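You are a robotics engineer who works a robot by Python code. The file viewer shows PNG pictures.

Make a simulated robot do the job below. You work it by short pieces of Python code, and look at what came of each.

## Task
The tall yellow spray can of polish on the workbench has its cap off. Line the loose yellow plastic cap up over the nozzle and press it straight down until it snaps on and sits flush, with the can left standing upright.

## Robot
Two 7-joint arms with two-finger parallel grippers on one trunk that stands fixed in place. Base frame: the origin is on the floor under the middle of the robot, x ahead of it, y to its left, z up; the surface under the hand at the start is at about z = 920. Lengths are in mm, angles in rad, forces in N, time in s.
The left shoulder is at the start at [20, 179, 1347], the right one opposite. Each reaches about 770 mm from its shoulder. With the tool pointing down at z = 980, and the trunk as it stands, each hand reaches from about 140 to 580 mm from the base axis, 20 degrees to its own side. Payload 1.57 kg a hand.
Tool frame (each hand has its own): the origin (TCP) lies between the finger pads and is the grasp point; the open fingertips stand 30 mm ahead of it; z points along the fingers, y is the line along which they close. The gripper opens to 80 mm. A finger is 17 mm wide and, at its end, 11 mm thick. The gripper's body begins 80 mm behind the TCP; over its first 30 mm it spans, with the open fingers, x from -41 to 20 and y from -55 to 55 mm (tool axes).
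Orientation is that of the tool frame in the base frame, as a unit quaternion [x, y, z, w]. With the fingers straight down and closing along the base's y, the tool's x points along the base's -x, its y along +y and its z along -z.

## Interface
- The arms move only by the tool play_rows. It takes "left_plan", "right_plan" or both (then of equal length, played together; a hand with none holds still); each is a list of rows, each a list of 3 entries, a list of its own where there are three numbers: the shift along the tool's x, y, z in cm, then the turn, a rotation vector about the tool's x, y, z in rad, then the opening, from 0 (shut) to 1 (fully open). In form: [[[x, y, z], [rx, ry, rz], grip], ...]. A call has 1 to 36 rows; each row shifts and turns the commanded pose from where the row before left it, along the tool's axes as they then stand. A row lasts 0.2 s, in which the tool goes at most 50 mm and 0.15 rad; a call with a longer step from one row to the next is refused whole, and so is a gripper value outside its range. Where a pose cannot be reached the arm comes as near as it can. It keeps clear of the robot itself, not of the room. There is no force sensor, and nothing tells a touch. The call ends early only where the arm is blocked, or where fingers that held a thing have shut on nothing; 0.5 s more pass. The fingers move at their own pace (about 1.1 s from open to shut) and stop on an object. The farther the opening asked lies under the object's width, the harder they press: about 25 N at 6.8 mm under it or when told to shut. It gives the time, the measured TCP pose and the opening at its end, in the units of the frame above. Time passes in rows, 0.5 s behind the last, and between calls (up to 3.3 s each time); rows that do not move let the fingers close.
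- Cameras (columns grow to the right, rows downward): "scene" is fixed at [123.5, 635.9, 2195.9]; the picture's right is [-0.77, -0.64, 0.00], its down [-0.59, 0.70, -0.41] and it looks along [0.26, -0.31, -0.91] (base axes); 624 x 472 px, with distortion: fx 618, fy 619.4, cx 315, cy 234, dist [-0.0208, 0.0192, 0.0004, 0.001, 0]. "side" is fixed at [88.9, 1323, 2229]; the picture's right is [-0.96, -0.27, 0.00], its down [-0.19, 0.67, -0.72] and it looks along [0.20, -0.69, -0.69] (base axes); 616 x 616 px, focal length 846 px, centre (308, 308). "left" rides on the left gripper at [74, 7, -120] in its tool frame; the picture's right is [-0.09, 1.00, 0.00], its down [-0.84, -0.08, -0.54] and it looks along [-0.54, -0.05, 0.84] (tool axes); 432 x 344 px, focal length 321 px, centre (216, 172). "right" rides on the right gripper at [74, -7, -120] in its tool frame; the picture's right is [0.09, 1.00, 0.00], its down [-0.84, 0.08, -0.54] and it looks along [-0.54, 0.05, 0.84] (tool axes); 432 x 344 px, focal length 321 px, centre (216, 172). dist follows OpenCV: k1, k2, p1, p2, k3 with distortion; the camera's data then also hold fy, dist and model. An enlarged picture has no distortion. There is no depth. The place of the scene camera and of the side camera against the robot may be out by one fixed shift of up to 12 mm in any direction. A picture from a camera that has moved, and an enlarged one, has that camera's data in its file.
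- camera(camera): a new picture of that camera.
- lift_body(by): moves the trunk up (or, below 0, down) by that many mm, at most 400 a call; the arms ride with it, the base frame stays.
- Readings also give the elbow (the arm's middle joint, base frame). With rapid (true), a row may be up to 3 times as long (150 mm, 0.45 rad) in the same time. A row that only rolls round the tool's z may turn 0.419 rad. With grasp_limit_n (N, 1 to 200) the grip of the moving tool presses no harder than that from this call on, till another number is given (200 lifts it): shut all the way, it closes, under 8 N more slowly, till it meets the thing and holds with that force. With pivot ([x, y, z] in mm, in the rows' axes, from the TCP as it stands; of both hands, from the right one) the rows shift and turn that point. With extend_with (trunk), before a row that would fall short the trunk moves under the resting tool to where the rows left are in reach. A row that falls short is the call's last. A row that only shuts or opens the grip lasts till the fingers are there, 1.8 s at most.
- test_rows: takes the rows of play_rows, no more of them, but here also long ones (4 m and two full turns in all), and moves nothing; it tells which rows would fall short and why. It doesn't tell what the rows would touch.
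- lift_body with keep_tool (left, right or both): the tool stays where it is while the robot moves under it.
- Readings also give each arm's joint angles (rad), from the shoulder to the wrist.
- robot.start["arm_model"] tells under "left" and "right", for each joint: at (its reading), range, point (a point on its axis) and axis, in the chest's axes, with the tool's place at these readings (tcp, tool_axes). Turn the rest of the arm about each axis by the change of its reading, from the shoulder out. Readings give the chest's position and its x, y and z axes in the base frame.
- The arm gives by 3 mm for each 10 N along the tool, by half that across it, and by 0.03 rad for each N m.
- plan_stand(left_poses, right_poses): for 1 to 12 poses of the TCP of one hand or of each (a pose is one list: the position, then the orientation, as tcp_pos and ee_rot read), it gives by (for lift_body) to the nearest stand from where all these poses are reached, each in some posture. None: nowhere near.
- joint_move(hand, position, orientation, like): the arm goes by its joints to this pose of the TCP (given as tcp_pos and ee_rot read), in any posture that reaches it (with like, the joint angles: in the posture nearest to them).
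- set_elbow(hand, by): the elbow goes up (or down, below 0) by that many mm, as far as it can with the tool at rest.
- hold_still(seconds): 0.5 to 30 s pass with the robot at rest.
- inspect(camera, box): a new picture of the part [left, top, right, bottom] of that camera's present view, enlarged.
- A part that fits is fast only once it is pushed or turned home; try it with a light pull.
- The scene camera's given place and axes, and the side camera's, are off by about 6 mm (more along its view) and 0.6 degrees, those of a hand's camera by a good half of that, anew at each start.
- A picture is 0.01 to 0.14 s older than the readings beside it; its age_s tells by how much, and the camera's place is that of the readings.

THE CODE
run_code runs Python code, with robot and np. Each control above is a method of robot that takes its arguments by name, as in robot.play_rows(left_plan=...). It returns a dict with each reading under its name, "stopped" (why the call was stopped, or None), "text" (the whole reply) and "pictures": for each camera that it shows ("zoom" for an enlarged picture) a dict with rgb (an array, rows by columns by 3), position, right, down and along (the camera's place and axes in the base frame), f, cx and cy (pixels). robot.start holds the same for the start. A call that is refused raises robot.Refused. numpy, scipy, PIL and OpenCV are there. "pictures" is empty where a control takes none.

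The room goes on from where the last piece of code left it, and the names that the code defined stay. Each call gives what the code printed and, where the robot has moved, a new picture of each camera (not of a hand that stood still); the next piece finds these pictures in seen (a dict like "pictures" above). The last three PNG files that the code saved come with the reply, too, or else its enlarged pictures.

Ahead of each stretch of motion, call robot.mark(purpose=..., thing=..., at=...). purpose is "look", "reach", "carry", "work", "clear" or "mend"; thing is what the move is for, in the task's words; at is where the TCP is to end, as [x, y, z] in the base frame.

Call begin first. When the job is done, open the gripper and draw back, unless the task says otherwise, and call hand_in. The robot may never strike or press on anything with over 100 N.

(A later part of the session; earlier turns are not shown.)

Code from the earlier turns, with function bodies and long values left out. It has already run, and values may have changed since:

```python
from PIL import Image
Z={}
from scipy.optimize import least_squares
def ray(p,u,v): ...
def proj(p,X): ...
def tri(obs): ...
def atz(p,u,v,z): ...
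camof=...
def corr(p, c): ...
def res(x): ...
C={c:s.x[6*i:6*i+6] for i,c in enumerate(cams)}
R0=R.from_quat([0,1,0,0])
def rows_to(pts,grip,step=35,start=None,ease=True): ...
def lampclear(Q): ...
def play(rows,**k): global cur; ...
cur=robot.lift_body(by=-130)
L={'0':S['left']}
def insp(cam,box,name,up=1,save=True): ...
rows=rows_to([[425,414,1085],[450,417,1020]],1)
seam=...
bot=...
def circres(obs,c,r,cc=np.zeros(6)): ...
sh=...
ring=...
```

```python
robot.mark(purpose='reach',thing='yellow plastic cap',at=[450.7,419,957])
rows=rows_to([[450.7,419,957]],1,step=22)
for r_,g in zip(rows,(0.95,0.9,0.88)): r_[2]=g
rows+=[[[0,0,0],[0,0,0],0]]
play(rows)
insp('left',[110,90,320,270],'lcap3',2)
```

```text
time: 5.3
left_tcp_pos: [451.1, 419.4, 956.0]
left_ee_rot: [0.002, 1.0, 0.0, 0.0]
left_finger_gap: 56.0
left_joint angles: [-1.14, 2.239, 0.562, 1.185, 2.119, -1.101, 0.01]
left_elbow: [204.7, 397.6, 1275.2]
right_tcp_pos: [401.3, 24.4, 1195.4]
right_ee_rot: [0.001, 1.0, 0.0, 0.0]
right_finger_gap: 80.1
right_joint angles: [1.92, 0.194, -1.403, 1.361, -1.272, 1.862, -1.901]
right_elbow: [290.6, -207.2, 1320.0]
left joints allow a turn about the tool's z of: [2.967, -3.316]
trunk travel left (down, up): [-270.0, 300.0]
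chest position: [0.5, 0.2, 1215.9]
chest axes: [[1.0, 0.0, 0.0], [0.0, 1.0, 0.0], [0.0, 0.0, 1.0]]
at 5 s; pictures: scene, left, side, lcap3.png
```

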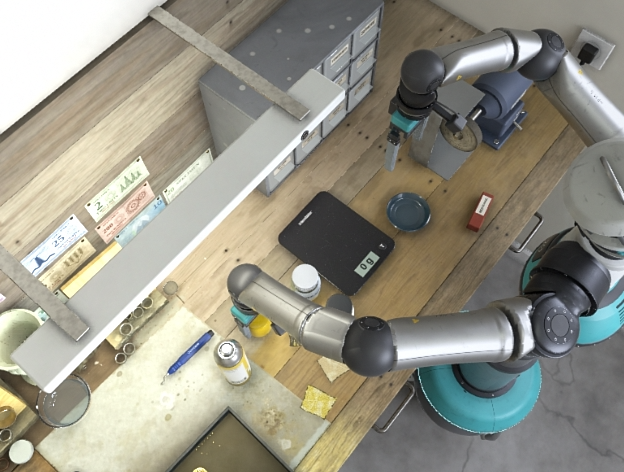

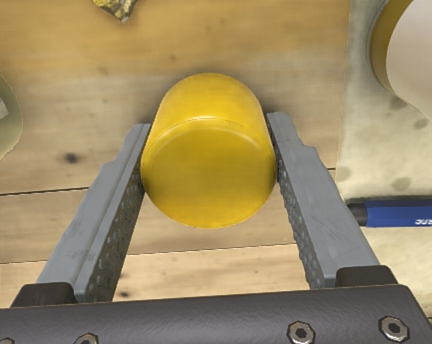

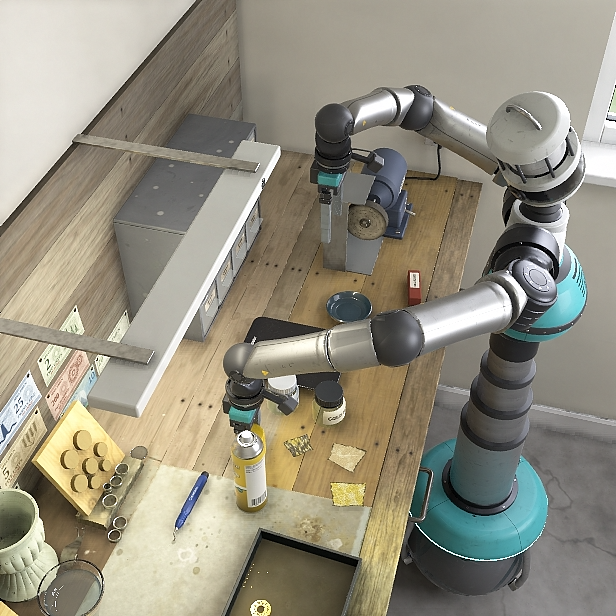

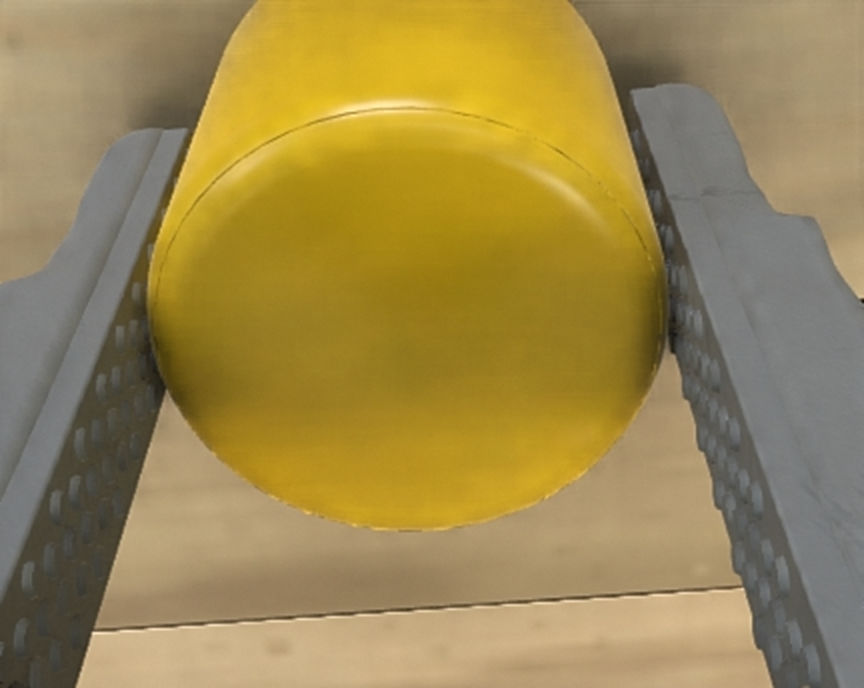

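```python
insp('left',[100,62,320,238],'lcap3b',2,save=False);T3=np.array(cur['left_tcp_pos'])
robot.mark(purpose='carry',thing='yellow plastic cap',at=[413,522,1166])
rows=rows_to([[446,419,1030],[428,424,1120],[414,452,1164]],0)
print(rows_to.Q.round(0),lampclear(rows_to.Q))
play(rows);T4=np.array(cur['left_tcp_pos'])
insp('left',[100,62,320,238],'lcap4',2)
insp('left',[230,10,390,138],'lcan4',2)
```

```text
[[ 451.  419.  956.]
 [ 450.  420.  978.]
 [ 448.  420. 1009.]
 [ 444.  418. 1046.]
 [ 436.  417. 1086.]
 [ 428.  424. 1121.]
 [ 420.  439. 1147.]
 [ 414.  452. 1164.]] 19.626001134990652
time: 7.2
left_tcp_pos: [413.2, 452.1, 1166.5]
left_ee_rot: [0.002, 1.0, 0.0, 0.0]
left_finger_gap: 56.0
left_joint angles: [-0.642, 2.199, 0.545, 1.117, 2.096, -1.62, -0.082]
left_elbow: [149.3, 404.8, 1349.9]
right_tcp_pos: [401.3, 24.4, 1195.3]
right_ee_rot: [0.001, 1.0, 0.0, 0.0]
right_finger_gap: 80.1
right_joint angles: [1.92, 0.194, -1.403, 1.361, -1.272, 1.862, -1.901]
right_elbow: [290.6, -207.2, 1320.0]
left joints allow a turn about the tool's z of: [2.967, -3.316]
trunk travel left (down, up): [-270.0, 300.0]
chest position: [0.6, 0.2, 1215.9]
chest axes: [[1.0, 0.0, -0.0001], [0.0, 1.0, 0.0], [0.0001, 0.0, 1.0]]
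at 7 s; pictures: scene, left, side, lcap4.png, lcan4.png
```

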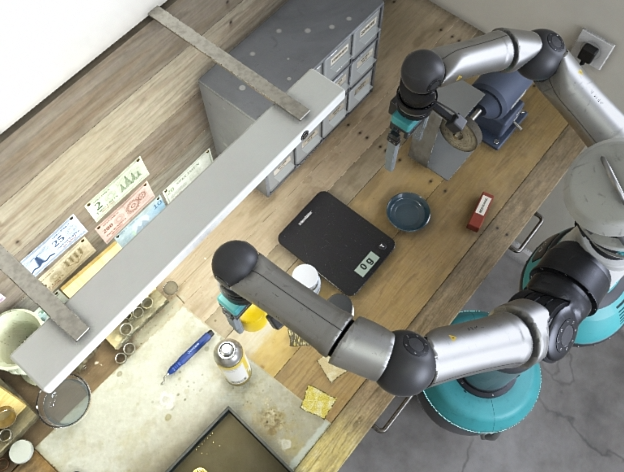

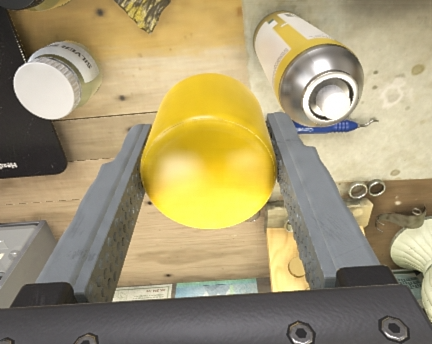

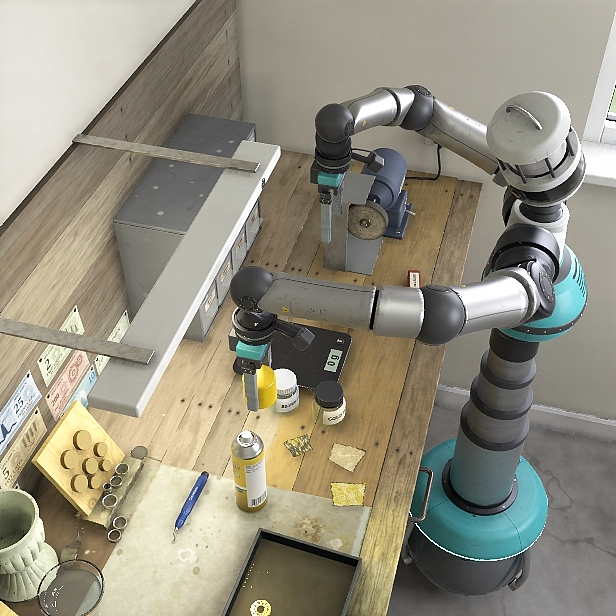

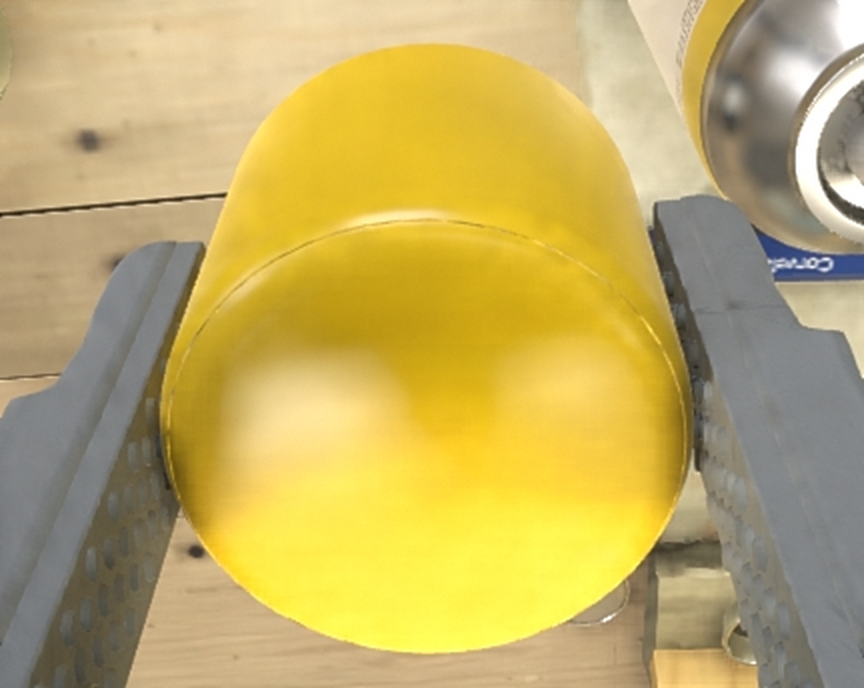

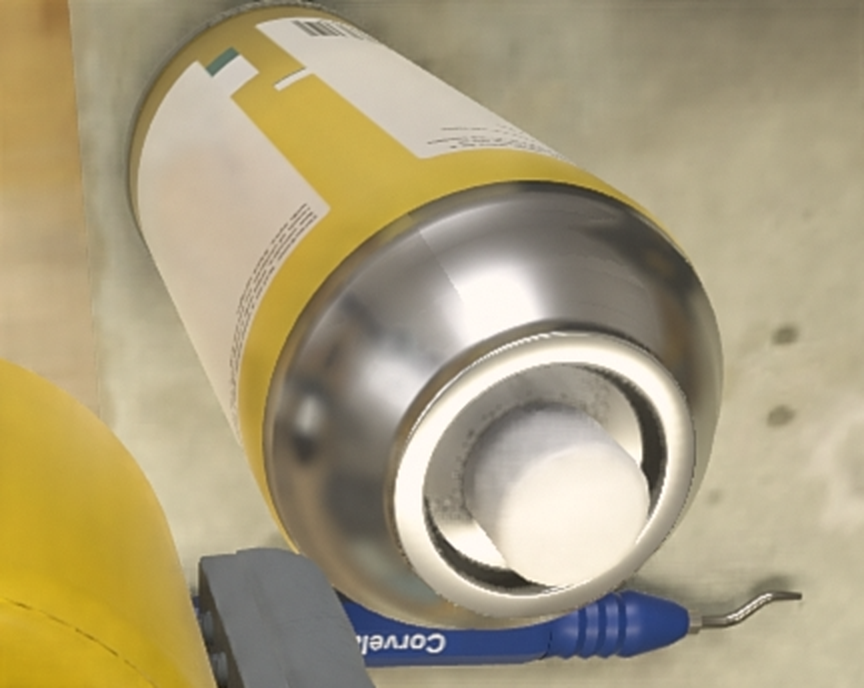

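```python
sh['lcan4']=[(530,181),(410,213),(320,291),(275,385),(264,450),(620,200),(680,250)]
ring['lcan4']=[(396,492),(695,435),(520,617),(565,334),(455,375),(660,540),(425,570)]
seam4={'lcap4':[(420,219),(170,420),(686,420),(430,653),(280,258),(560,254),(205,323),(650,334),(270,604)]}
bot4={'lcap4':[(435,43),(330,70),(540,70),(260,131),(610,139)]}
cc=C['left']
s=least_squares(lambda x:circres(sh,x[:3],x[3],cc)+circres(ring,np.r_[x[:2],x[4]],x[5],cc),[414,521,1075,26,1095,16]);print('can',s.x.round(1),np.abs(s.fun).max());can=s.x
print('noz',tri([(corr(Z['lcan'],cc),263,240.5),(corr(Z['lcan1'],cc),412,273),(corr(Z['lcan4'],cc),287,258)]))
s=least_squares(lambda x:circres({'lcan4':sh['lcan4']},np.r_[x,can[2]],can[3],cc)+circres({'lcan4':ring['lcan4']},np.r_[x,can[4]],can[5],cc),[414,521]);print('can this view',s.x.round(1),np.abs(s.fun).max())
s=least_squares(lambda x:circres(seam4,x[:3],26.5,cc)+circres(bot4,np.r_[x[:2],x[3]],x[4],cc),[413,452,1178,1126,27.7]);print('cap',s.x.round(1),(s.x[:3]-T4).round(1),np.abs(s.fun).max())
insp('side',[200,350,310,470],'sd4');insp('scene',[195,290,295,390],'sc4')
```

```text
can [ 413.3  521.8 1079.8   26.8 1102.4   16.2] 0.9195072540825002
noz (array([ 413.3,  521.8, 1112.9]), [np.float64(0.6), np.float64(0.3), np.float64(0.3)])
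can this view [413.3 522.2] 0.552094583545248
cap [ 412.6  451.1 1178.2 1126.    28. ] [-0.6 -1.  11.7] 0.245090490682351
at 7 s; pictures: sd4.png, sc4.png
```

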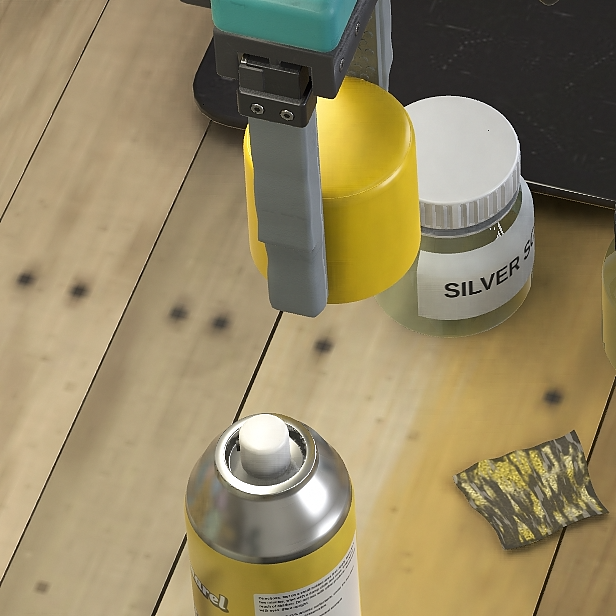

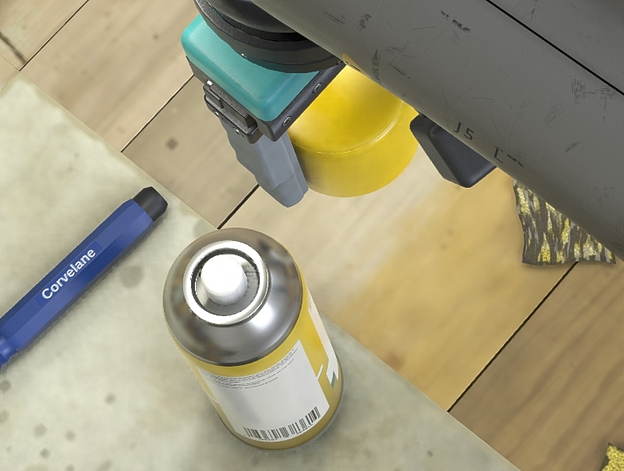

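```python
robot.mark(purpose='carry',thing='yellow plastic cap',at=[414,523,1136])
def rel(ds,g):return [[(R0.inv().apply(d)/10).tolist(),[0,0,0],g] for d in ds]
rows=rel([[0.2,18,0],[0.3,28,0],[0.2,18,0],[0,7,-3],[0,0,-9],[0,0,-11],[0,0,-7.5]],0)
play(rows);T5=np.array(cur['left_tcp_pos'])
insp('left',[120,0,300,143],'l5',2);insp('side',[200,380,300,480],'sd5');insp('scene',[185,315,277,385],'sc5')
```

```text
time: 8.9
left_tcp_pos: [414.6, 521.8, 1134.6]
left_ee_rot: [0.002, 1.0, 0.0, 0.0]
left_finger_gap: 56.0
left_joint angles: [-0.838, 2.194, 0.564, 0.796, 2.112, -1.604, -0.354]
left_elbow: [171.7, 405.2, 1321.5]
right_tcp_pos: [401.3, 24.4, 1195.4]
right_ee_rot: [0.001, 1.0, 0.0, 0.0]
right_finger_gap: 80.1
right_joint angles: [1.92, 0.194, -1.403, 1.361, -1.272, 1.862, -1.901]
right_elbow: [290.6, -207.2, 1320.0]
left joints allow a turn about the tool's z of: [2.618, -3.491]
trunk travel left (down, up): [-270.0, 300.0]
chest position: [0.5, 0.3, 1215.9]
chest axes: [[1.0, 0.0, 0.0], [0.0, 1.0, 0.0], [0.0, 0.0, 1.0]]
at 9 s; pictures: scene, left, side, l5.png, sd5.png, sc5.png
```

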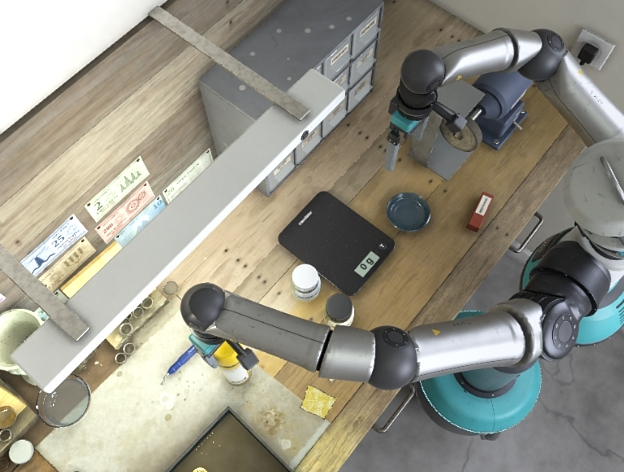

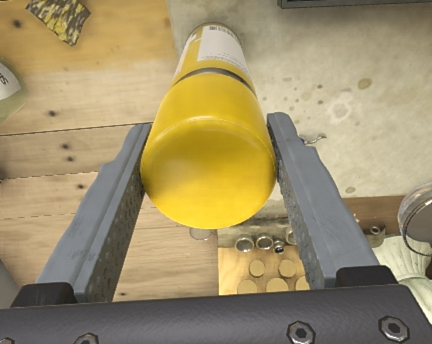

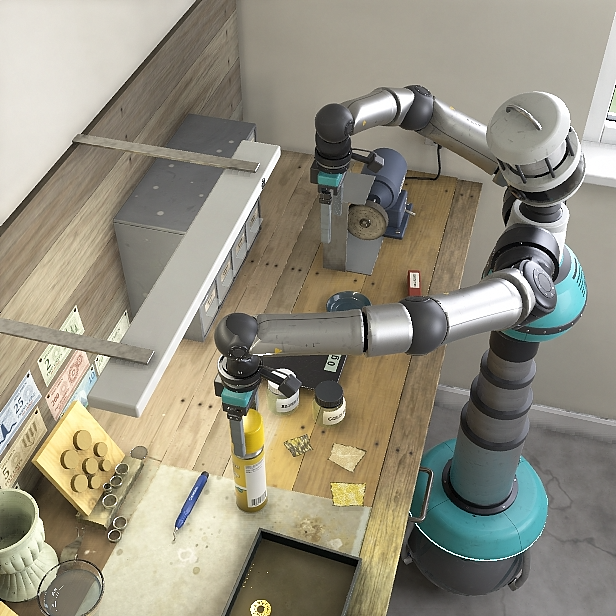

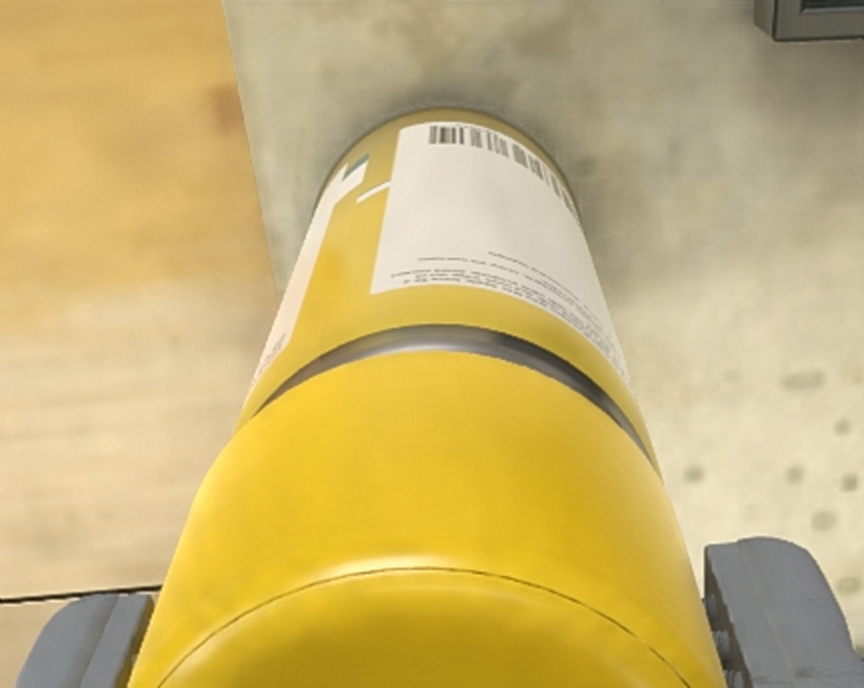

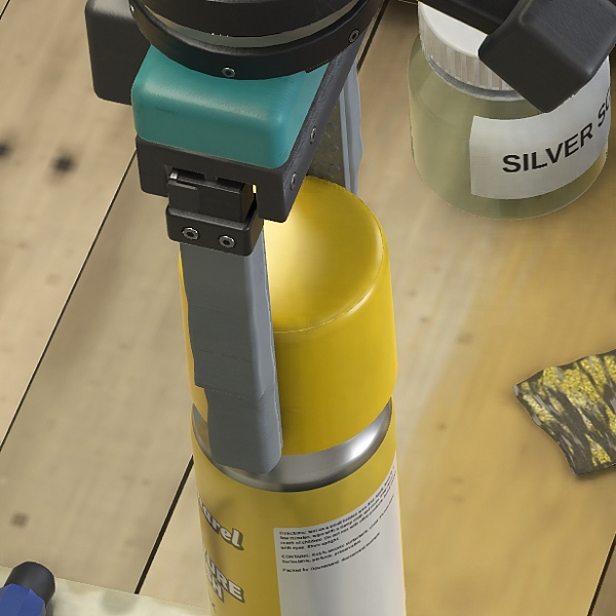

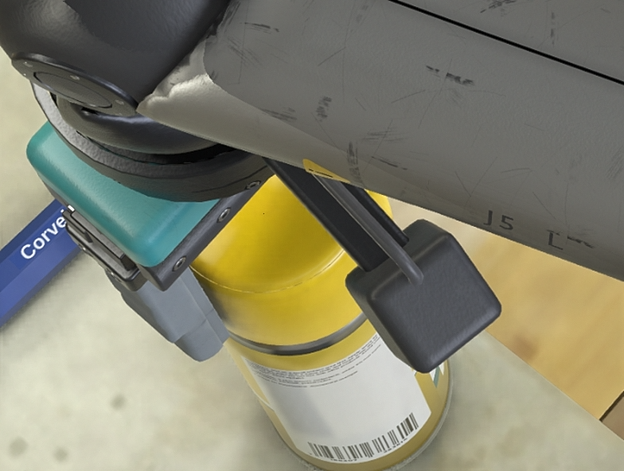

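```python
im=Z['l5']['rgb'].astype(float);yl=(im[...,0]+im[...,1])/2-im[...,2]
top=[];bt=[]
for u in range(145,315,6):
    col=yl[:,u];v0=int(150+((u-220)/90)**2*38)
    seg=col[v0:v0+40];th=85
    k=[i for i in range(1,len(seg)) if seg[i-1]>=th>seg[i]];m=[i for i in range(1,len(seg)) if seg[i-1]<th<=seg[i]]
    if k and m and m[-1]>k[-1]:
        i=k[-1];j=m[-1]
        top.append((2*(u+.5),2*(v0+i-1+(seg[i-1]-th)/(seg[i-1]-seg[i])+.5)));bt.append((2*(u+.5),2*(v0+j-1+(th-seg[j-1])/(seg[j]-seg[j-1])+.5)))
print(len(top))
a=least_squares(lambda x:circres({'l5':top},np.r_[x,can[2]],can[3],cc),[414,521],loss='soft_l1',f_scale=.2);print('can',a.x,np.abs(a.fun).max())
b=least_squares(lambda x:circres({'l5':bt},np.r_[x,T5[2]-40.5],28,cc),[414,521],loss='soft_l1',f_scale=.2);print('cap',b.x,np.abs(b.fun).max())
# side view
d2=lambda ps:[(2*u,2*v) for u,v in ps]
a=least_squares(lambda x:circres({'sd5':d2([(193,420),(205,456),(240,482),(290,492),(340,481),(375,455),(391,420)])},np.r_[x,can[2]],can[3],C['side']),[414,521]);print('can side',a.x,a.fun)
b=least_squares(lambda x:circres({'sd5':d2([(190,385),(206,422),(290,456),(335,447),(370,425),(392,392)])},np.r_[x,T5[2]-40.5],28,C['side']),[414,521]);print('cap side',b.x,b.fun)
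```

```text
29
can [413.15   521.8068] 0.14771009687460435
cap [413.2868 520.8879] 0.21732571551278212
can side [413.2007 522.9126] [ 0.1055  0.3453 -0.1836 -0.2308  0.046   0.2711  0.0591]
cap side [413.2825 520.0778] [-0.2174  0.0206  0.0539  0.0478 -0.0302 -0.2039]
at 9 s; pictures: none, as the robot has not moved
```

```python
robot.mark(purpose='work',thing='yellow plastic cap',at=[414,523,1113])
rows=rel([[-0.1,1.1,-4],[0,0,-4],[0,0,-4],[0,0,-3],[0,0,-3],[0,0,-2],[0,0,-2]],0)
play(rows);T6=np.array(cur['left_tcp_pos'])
insp('left',[120,0,300,143],'l6',2);insp('side',[200,380,300,480],'sd6');insp('left',[100,62,320,238],'lcap6',2)
```

```text
time: 10.6
left_tcp_pos: [414.0, 523.1, 1120.6]
left_ee_rot: [0.002, 1.0, 0.001, 0.001]
left_finger_gap: 56.0
left_joint angles: [-0.852, 2.175, 0.562, 0.829, 2.105, -1.566, -0.34]
left_elbow: [170.6, 411.5, 1315.2]
right_tcp_pos: [400.6, 22.9, 1195.2]
right_ee_rot: [0.001, 1.0, 0.0, 0.0]
right_finger_gap: 80.1
right_joint angles: [1.918, 0.194, -1.403, 1.361, -1.272, 1.861, -1.899]
right_elbow: [290.6, -207.2, 1320.0]
left joints allow a turn about the tool's z of: [2.618, -3.491]
trunk travel left (down, up): [-270.0, 300.0]
chest position: [-0.5, -1.7, 1216.4]
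chest axes: [[1.0, 0.0, 0.0007], [0.0, 1.0, 0.0008], [-0.0007, -0.0008, 1.0]]
at 11 s; pictures: scene, left, side, l6.png, sd6.png, lcap6.png
```

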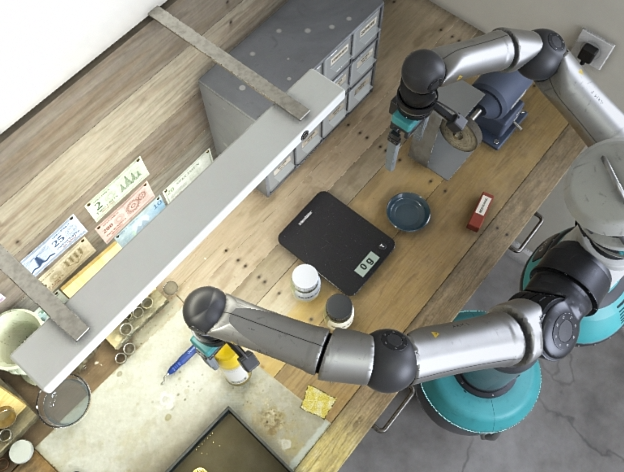

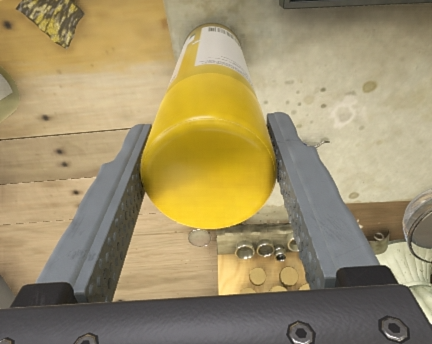

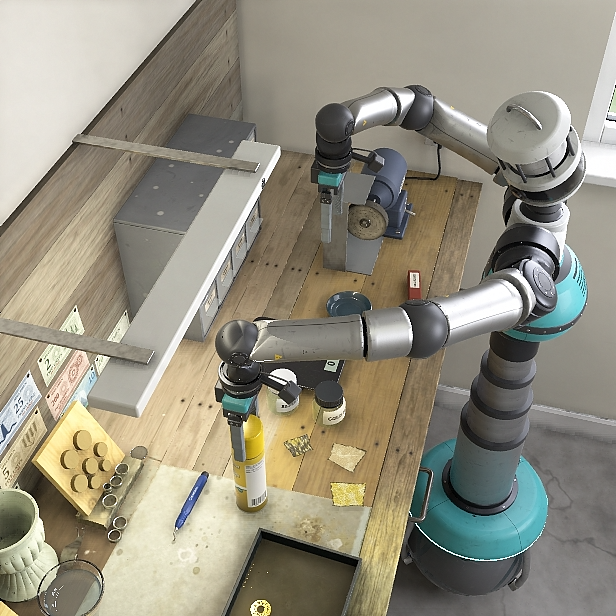

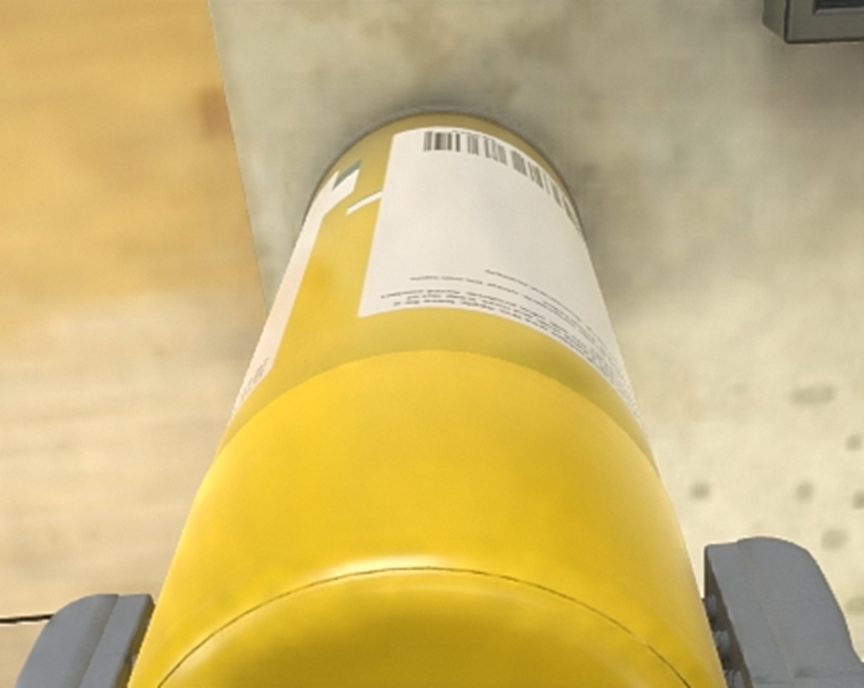

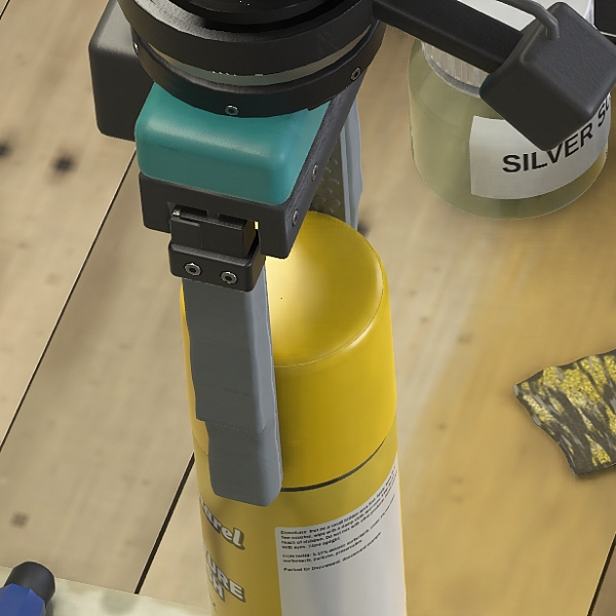

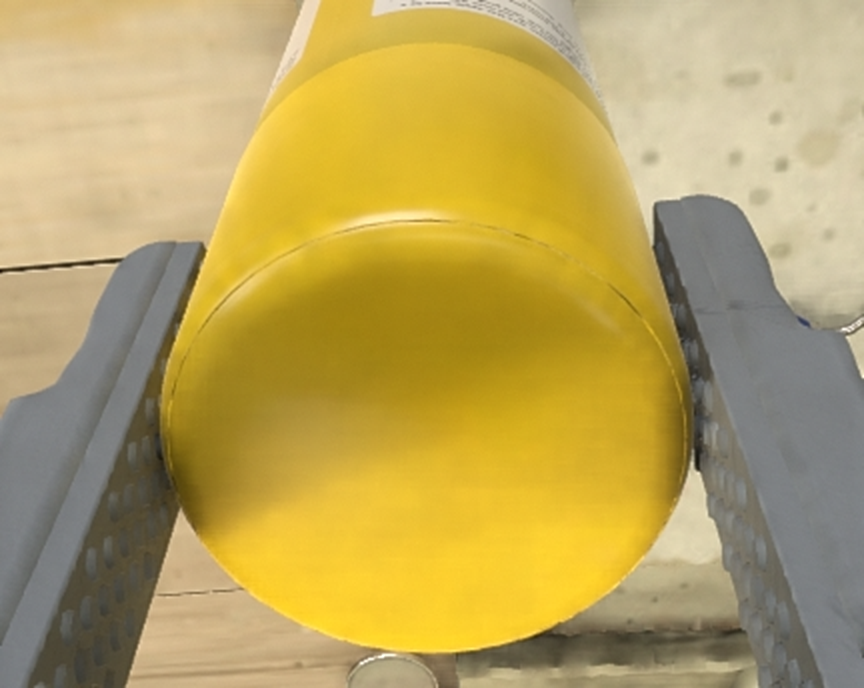

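```python
play(rel([[0,0,-2],[0,0,-1.5],[0,0,-1.5]],0));T7=np.array(cur['left_tcp_pos'])
insp('left',[120,0,300,143],'l7',2);insp('side',[200,380,300,480],'sd7')
```

```text
time: 11.3
left_tcp_pos: [413.7, 521.5, 1120.6]
left_ee_rot: [0.001, 1.0, 0.003, 0.003]
left_finger_gap: 56.0
left_joint angles: [-0.853, 2.175, 0.564, 0.833, 2.103, -1.562, -0.339]
left_elbow: [170.6, 411.5, 1315.2]
right_tcp_pos: [398.5, 24.0, 1196.6]
right_ee_rot: [0.001, 1.0, 0.001, 0.001]
right_finger_gap: 80.1
right_joint angles: [1.918, 0.194, -1.403, 1.361, -1.272, 1.861, -1.899]
right_elbow: [290.6, -207.2, 1320.0]
left joints allow a turn about the tool's z of: [2.618, -3.491]
trunk travel left (down, up): [-270.0, 300.0]
chest position: [-2.4, -1.7, 1217.4]
chest axes: [[1.0, 0.0, 0.0013], [0.0, 1.0, 0.0013], [-0.0013, -0.0013, 1.0]]
at 11 s; pictures: scene, side, l7.png, sd7.png
```

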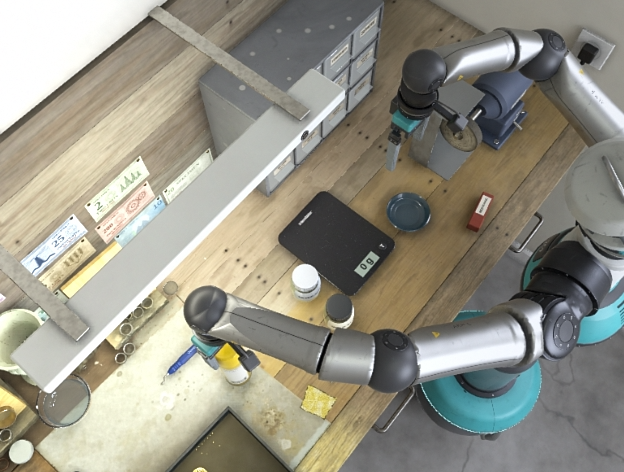

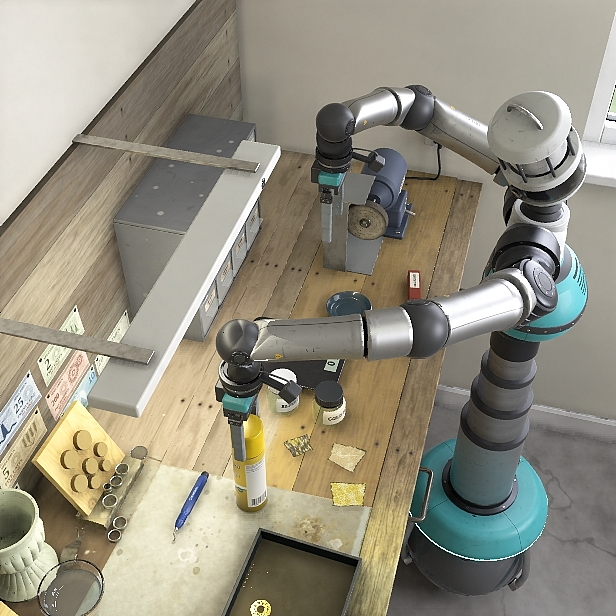

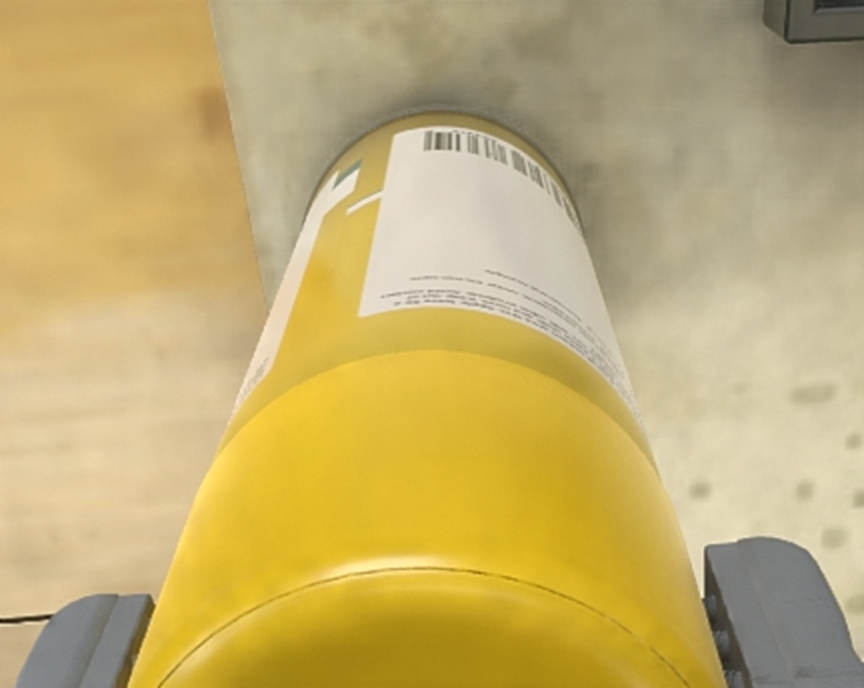

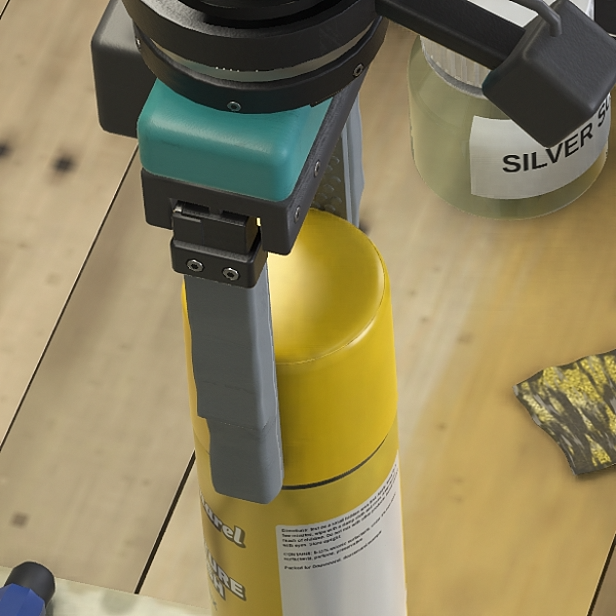

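```python
insp('side',[200,425,300,525],'sd7b')
robot.mark(purpose='work',thing='yellow plastic cap',at=[414,523,1126])
play(rel([[0,0,5],[0,0,6],[0,0,4],[0,0,3]],0));T8=np.array(cur['left_tcp_pos'])
insp('left',[120,0,300,143],'l8',2);insp('side',[200,425,300,525],'sd8')
```

```text
time: 12.5
left_tcp_pos: [414.5, 524.4, 1123.5]
left_ee_rot: [0.001, 1.0, -0.001, -0.001]
left_finger_gap: 56.0
left_joint angles: [-0.848, 2.178, 0.564, 0.817, 2.107, -1.581, -0.349]
left_elbow: [167.7, 407.8, 1316.5]
right_tcp_pos: [400.6, 25.4, 1195.5]
right_ee_rot: [0.001, 1.0, 0.0, 0.0]
right_finger_gap: 80.1
right_joint angles: [1.92, 0.194, -1.403, 1.361, -1.272, 1.862, -1.901]
right_elbow: [290.6, -207.2, 1320.0]
left joints allow a turn about the tool's z of: [2.618, -3.491]
trunk travel left (down, up): [-270.0, 300.0]
chest position: [0.9, 0.4, 1216.3]
chest axes: [[1.0, 0.0, -0.0002], [0.0, 1.0, -0.0002], [0.0002, 0.0002, 1.0]]
at 13 s; pictures: scene, left, side, sd7b.png, l8.png, sd8.png
```

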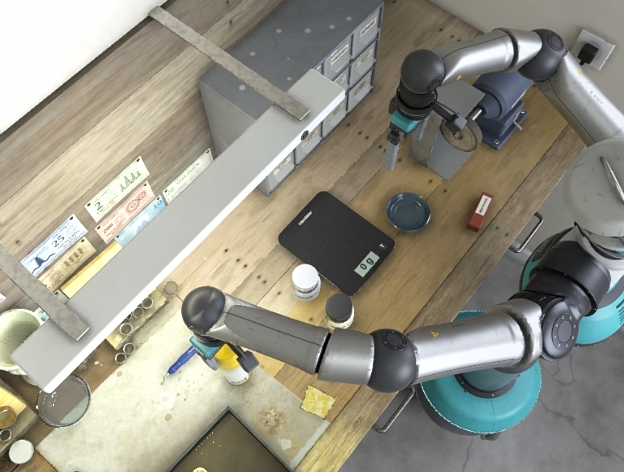

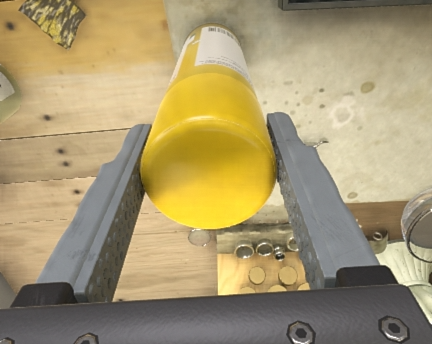

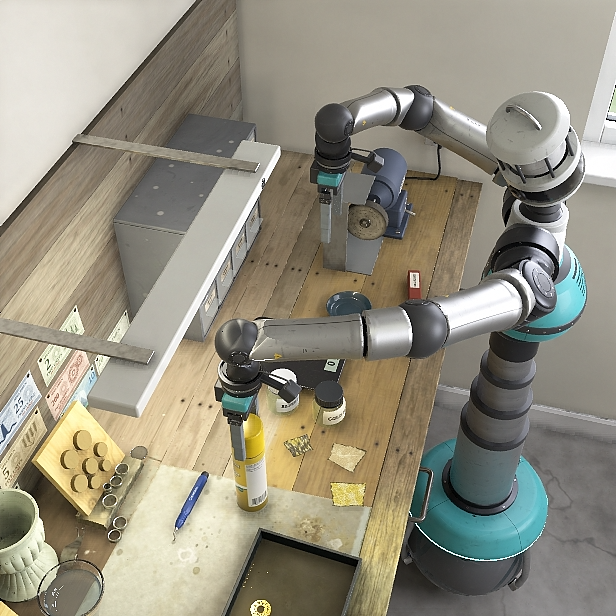

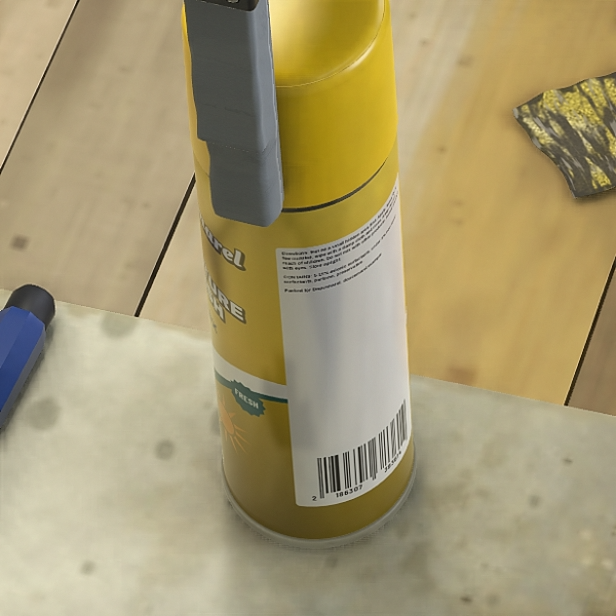

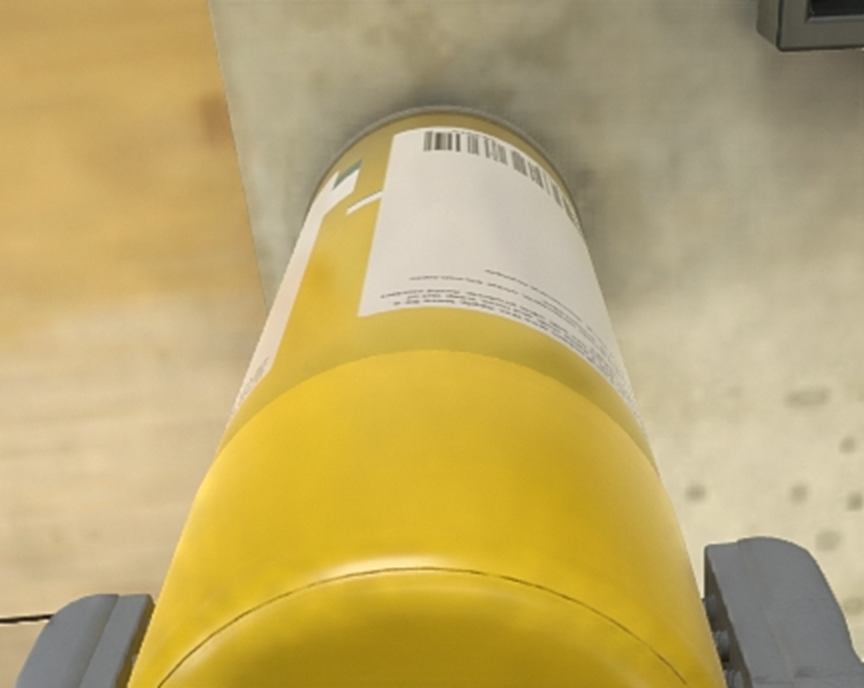

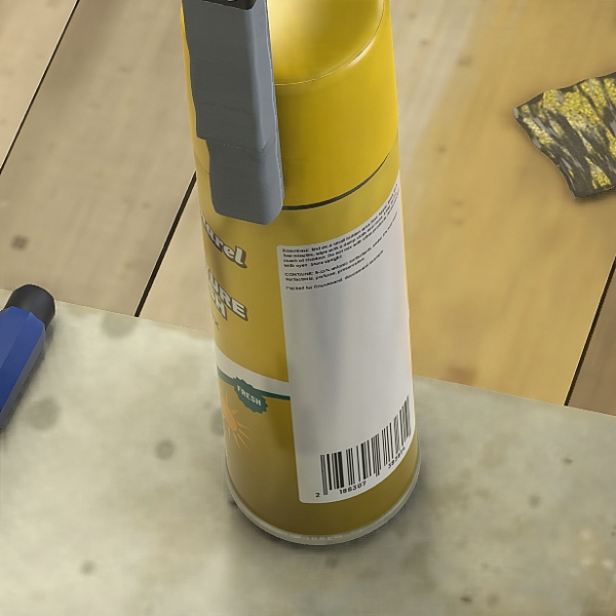

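```python
robot.mark(purpose='carry',thing='spray can',at=[414,523,1120])
play(rel([[0,0,-3],[0,0,-2.5]],0))
robot.mark(purpose='clear',thing='yellow plastic cap',at=[350,515,1215])
rows=[[[0,0,0],[0,0,0],1]]+rel([[-4,0,14],[-12,0,26],[-20,-2,26],[-19,-4,19],[-9,-2,9]],1)
print(robot.test_rows(left_plan=rows)['text'])
play(rows)
insp('side',[190,400,310,520],'sd9');insp('scene',[180,320,280,395],'sc9');insp('left',[150,80,310,220],'l9',2)
```

```text
time: 13.4
left_tcp_pos: [414.0, 523.1, 1119.6]
left_ee_rot: [0.0, 1.0, 0.002, -0.001]
left_finger_gap: 56.0
left_joint angles: [-0.846, 2.173, 0.562, 0.836, 2.101, -1.567, -0.337]
left_elbow: [169.4, 410.4, 1314.2]
right_tcp_pos: [400.2, 25.2, 1195.4]
right_ee_rot: [0.001, 1.0, 0.0, 0.0]
right_finger_gap: 80.1
right_joint angles: [1.92, 0.194, -1.403, 1.361, -1.272, 1.862, -1.901]
right_elbow: [290.6, -207.2, 1320.0]
left joints allow a turn about the tool's z of: [2.618, -3.491]
trunk travel left (down, up): [-270.0, 300.0]
chest position: [0.6, 0.2, 1216.4]
chest axes: [[1.0, 0.0, 0.0001], [0.0, 1.0, 0.0], [-0.0001, 0.0, 1.0]]
every row is in reach
time: 15.5
left_tcp_pos: [350.7, 516.1, 1211.7]
left_ee_rot: [0.0, 1.0, 0.002, 0.0]
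left_finger_gap: 80.2
left_joint angles: [-0.428, 2.086, 0.494, 1.038, 1.97, -1.808, -0.251]
left_elbow: [108.4, 426.9, 1346.0]
right_tcp_pos: [400.4, 25.2, 1195.2]
right_ee_rot: [0.001, 1.0, 0.0, 0.0]
right_finger_gap: 80.1
right_joint angles: [1.92, 0.194, -1.403, 1.361, -1.272, 1.862, -1.901]
right_elbow: [290.6, -207.2, 1320.0]
left joints allow a turn about the tool's z of: [2.793, -3.491]
trunk travel left (down, up): [-270.0, 300.0]
chest position: [0.8, 0.2, 1216.3]
chest axes: [[1.0, 0.0, -0.0001], [0.0, 1.0, 0.0], [0.0001, 0.0, 1.0]]
at 15 s; pictures: scene, left, side, sd9.png, sc9.png, l9.png
```

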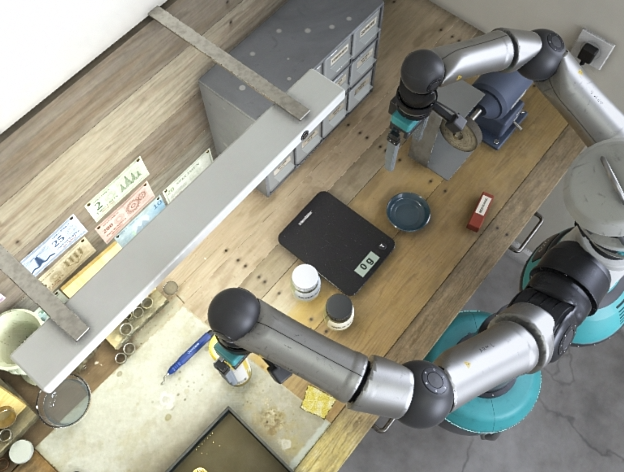

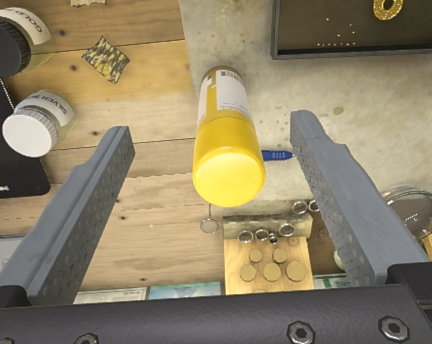

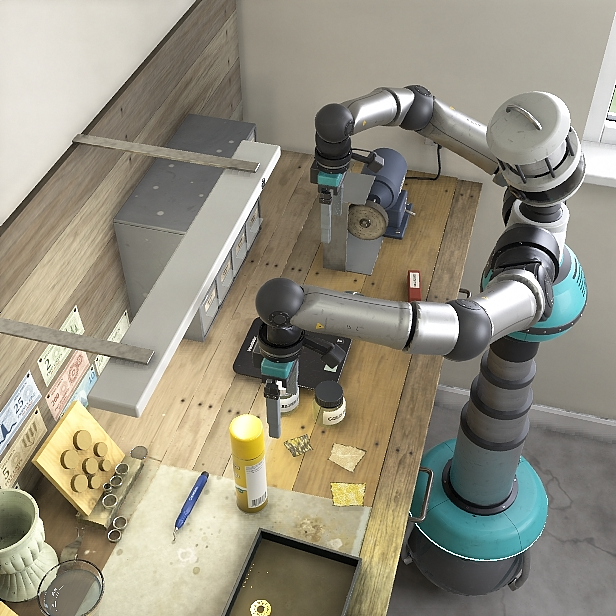

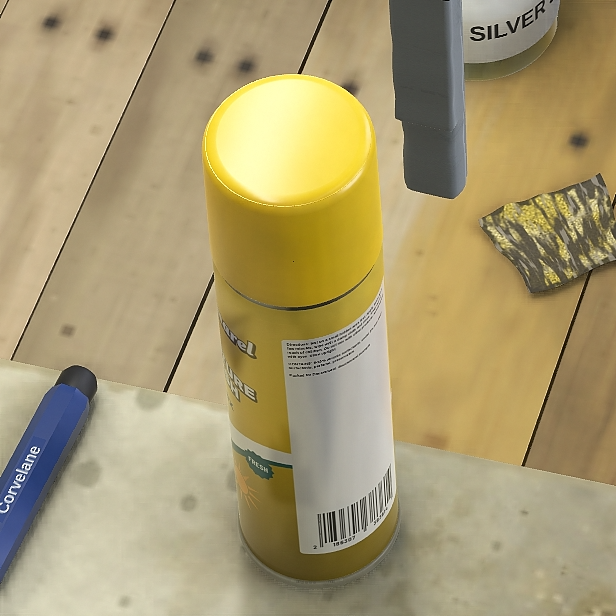

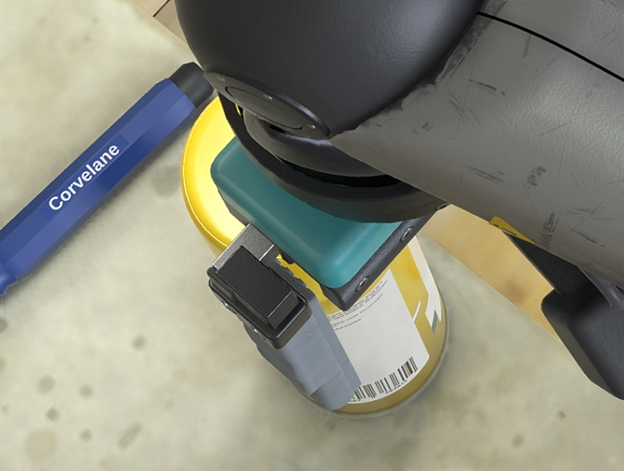

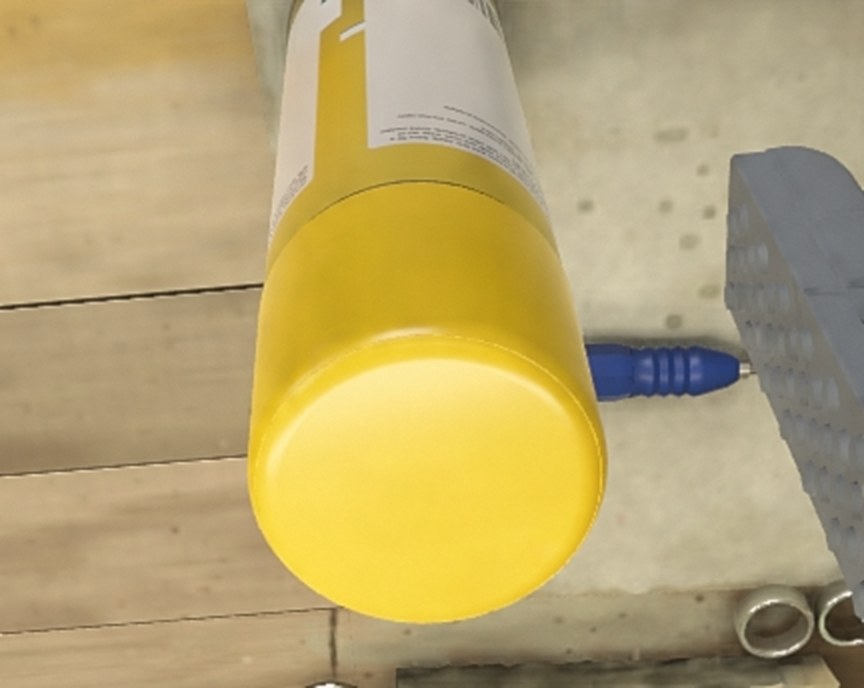

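Request:
hand_in()

```text
Handed in.
```

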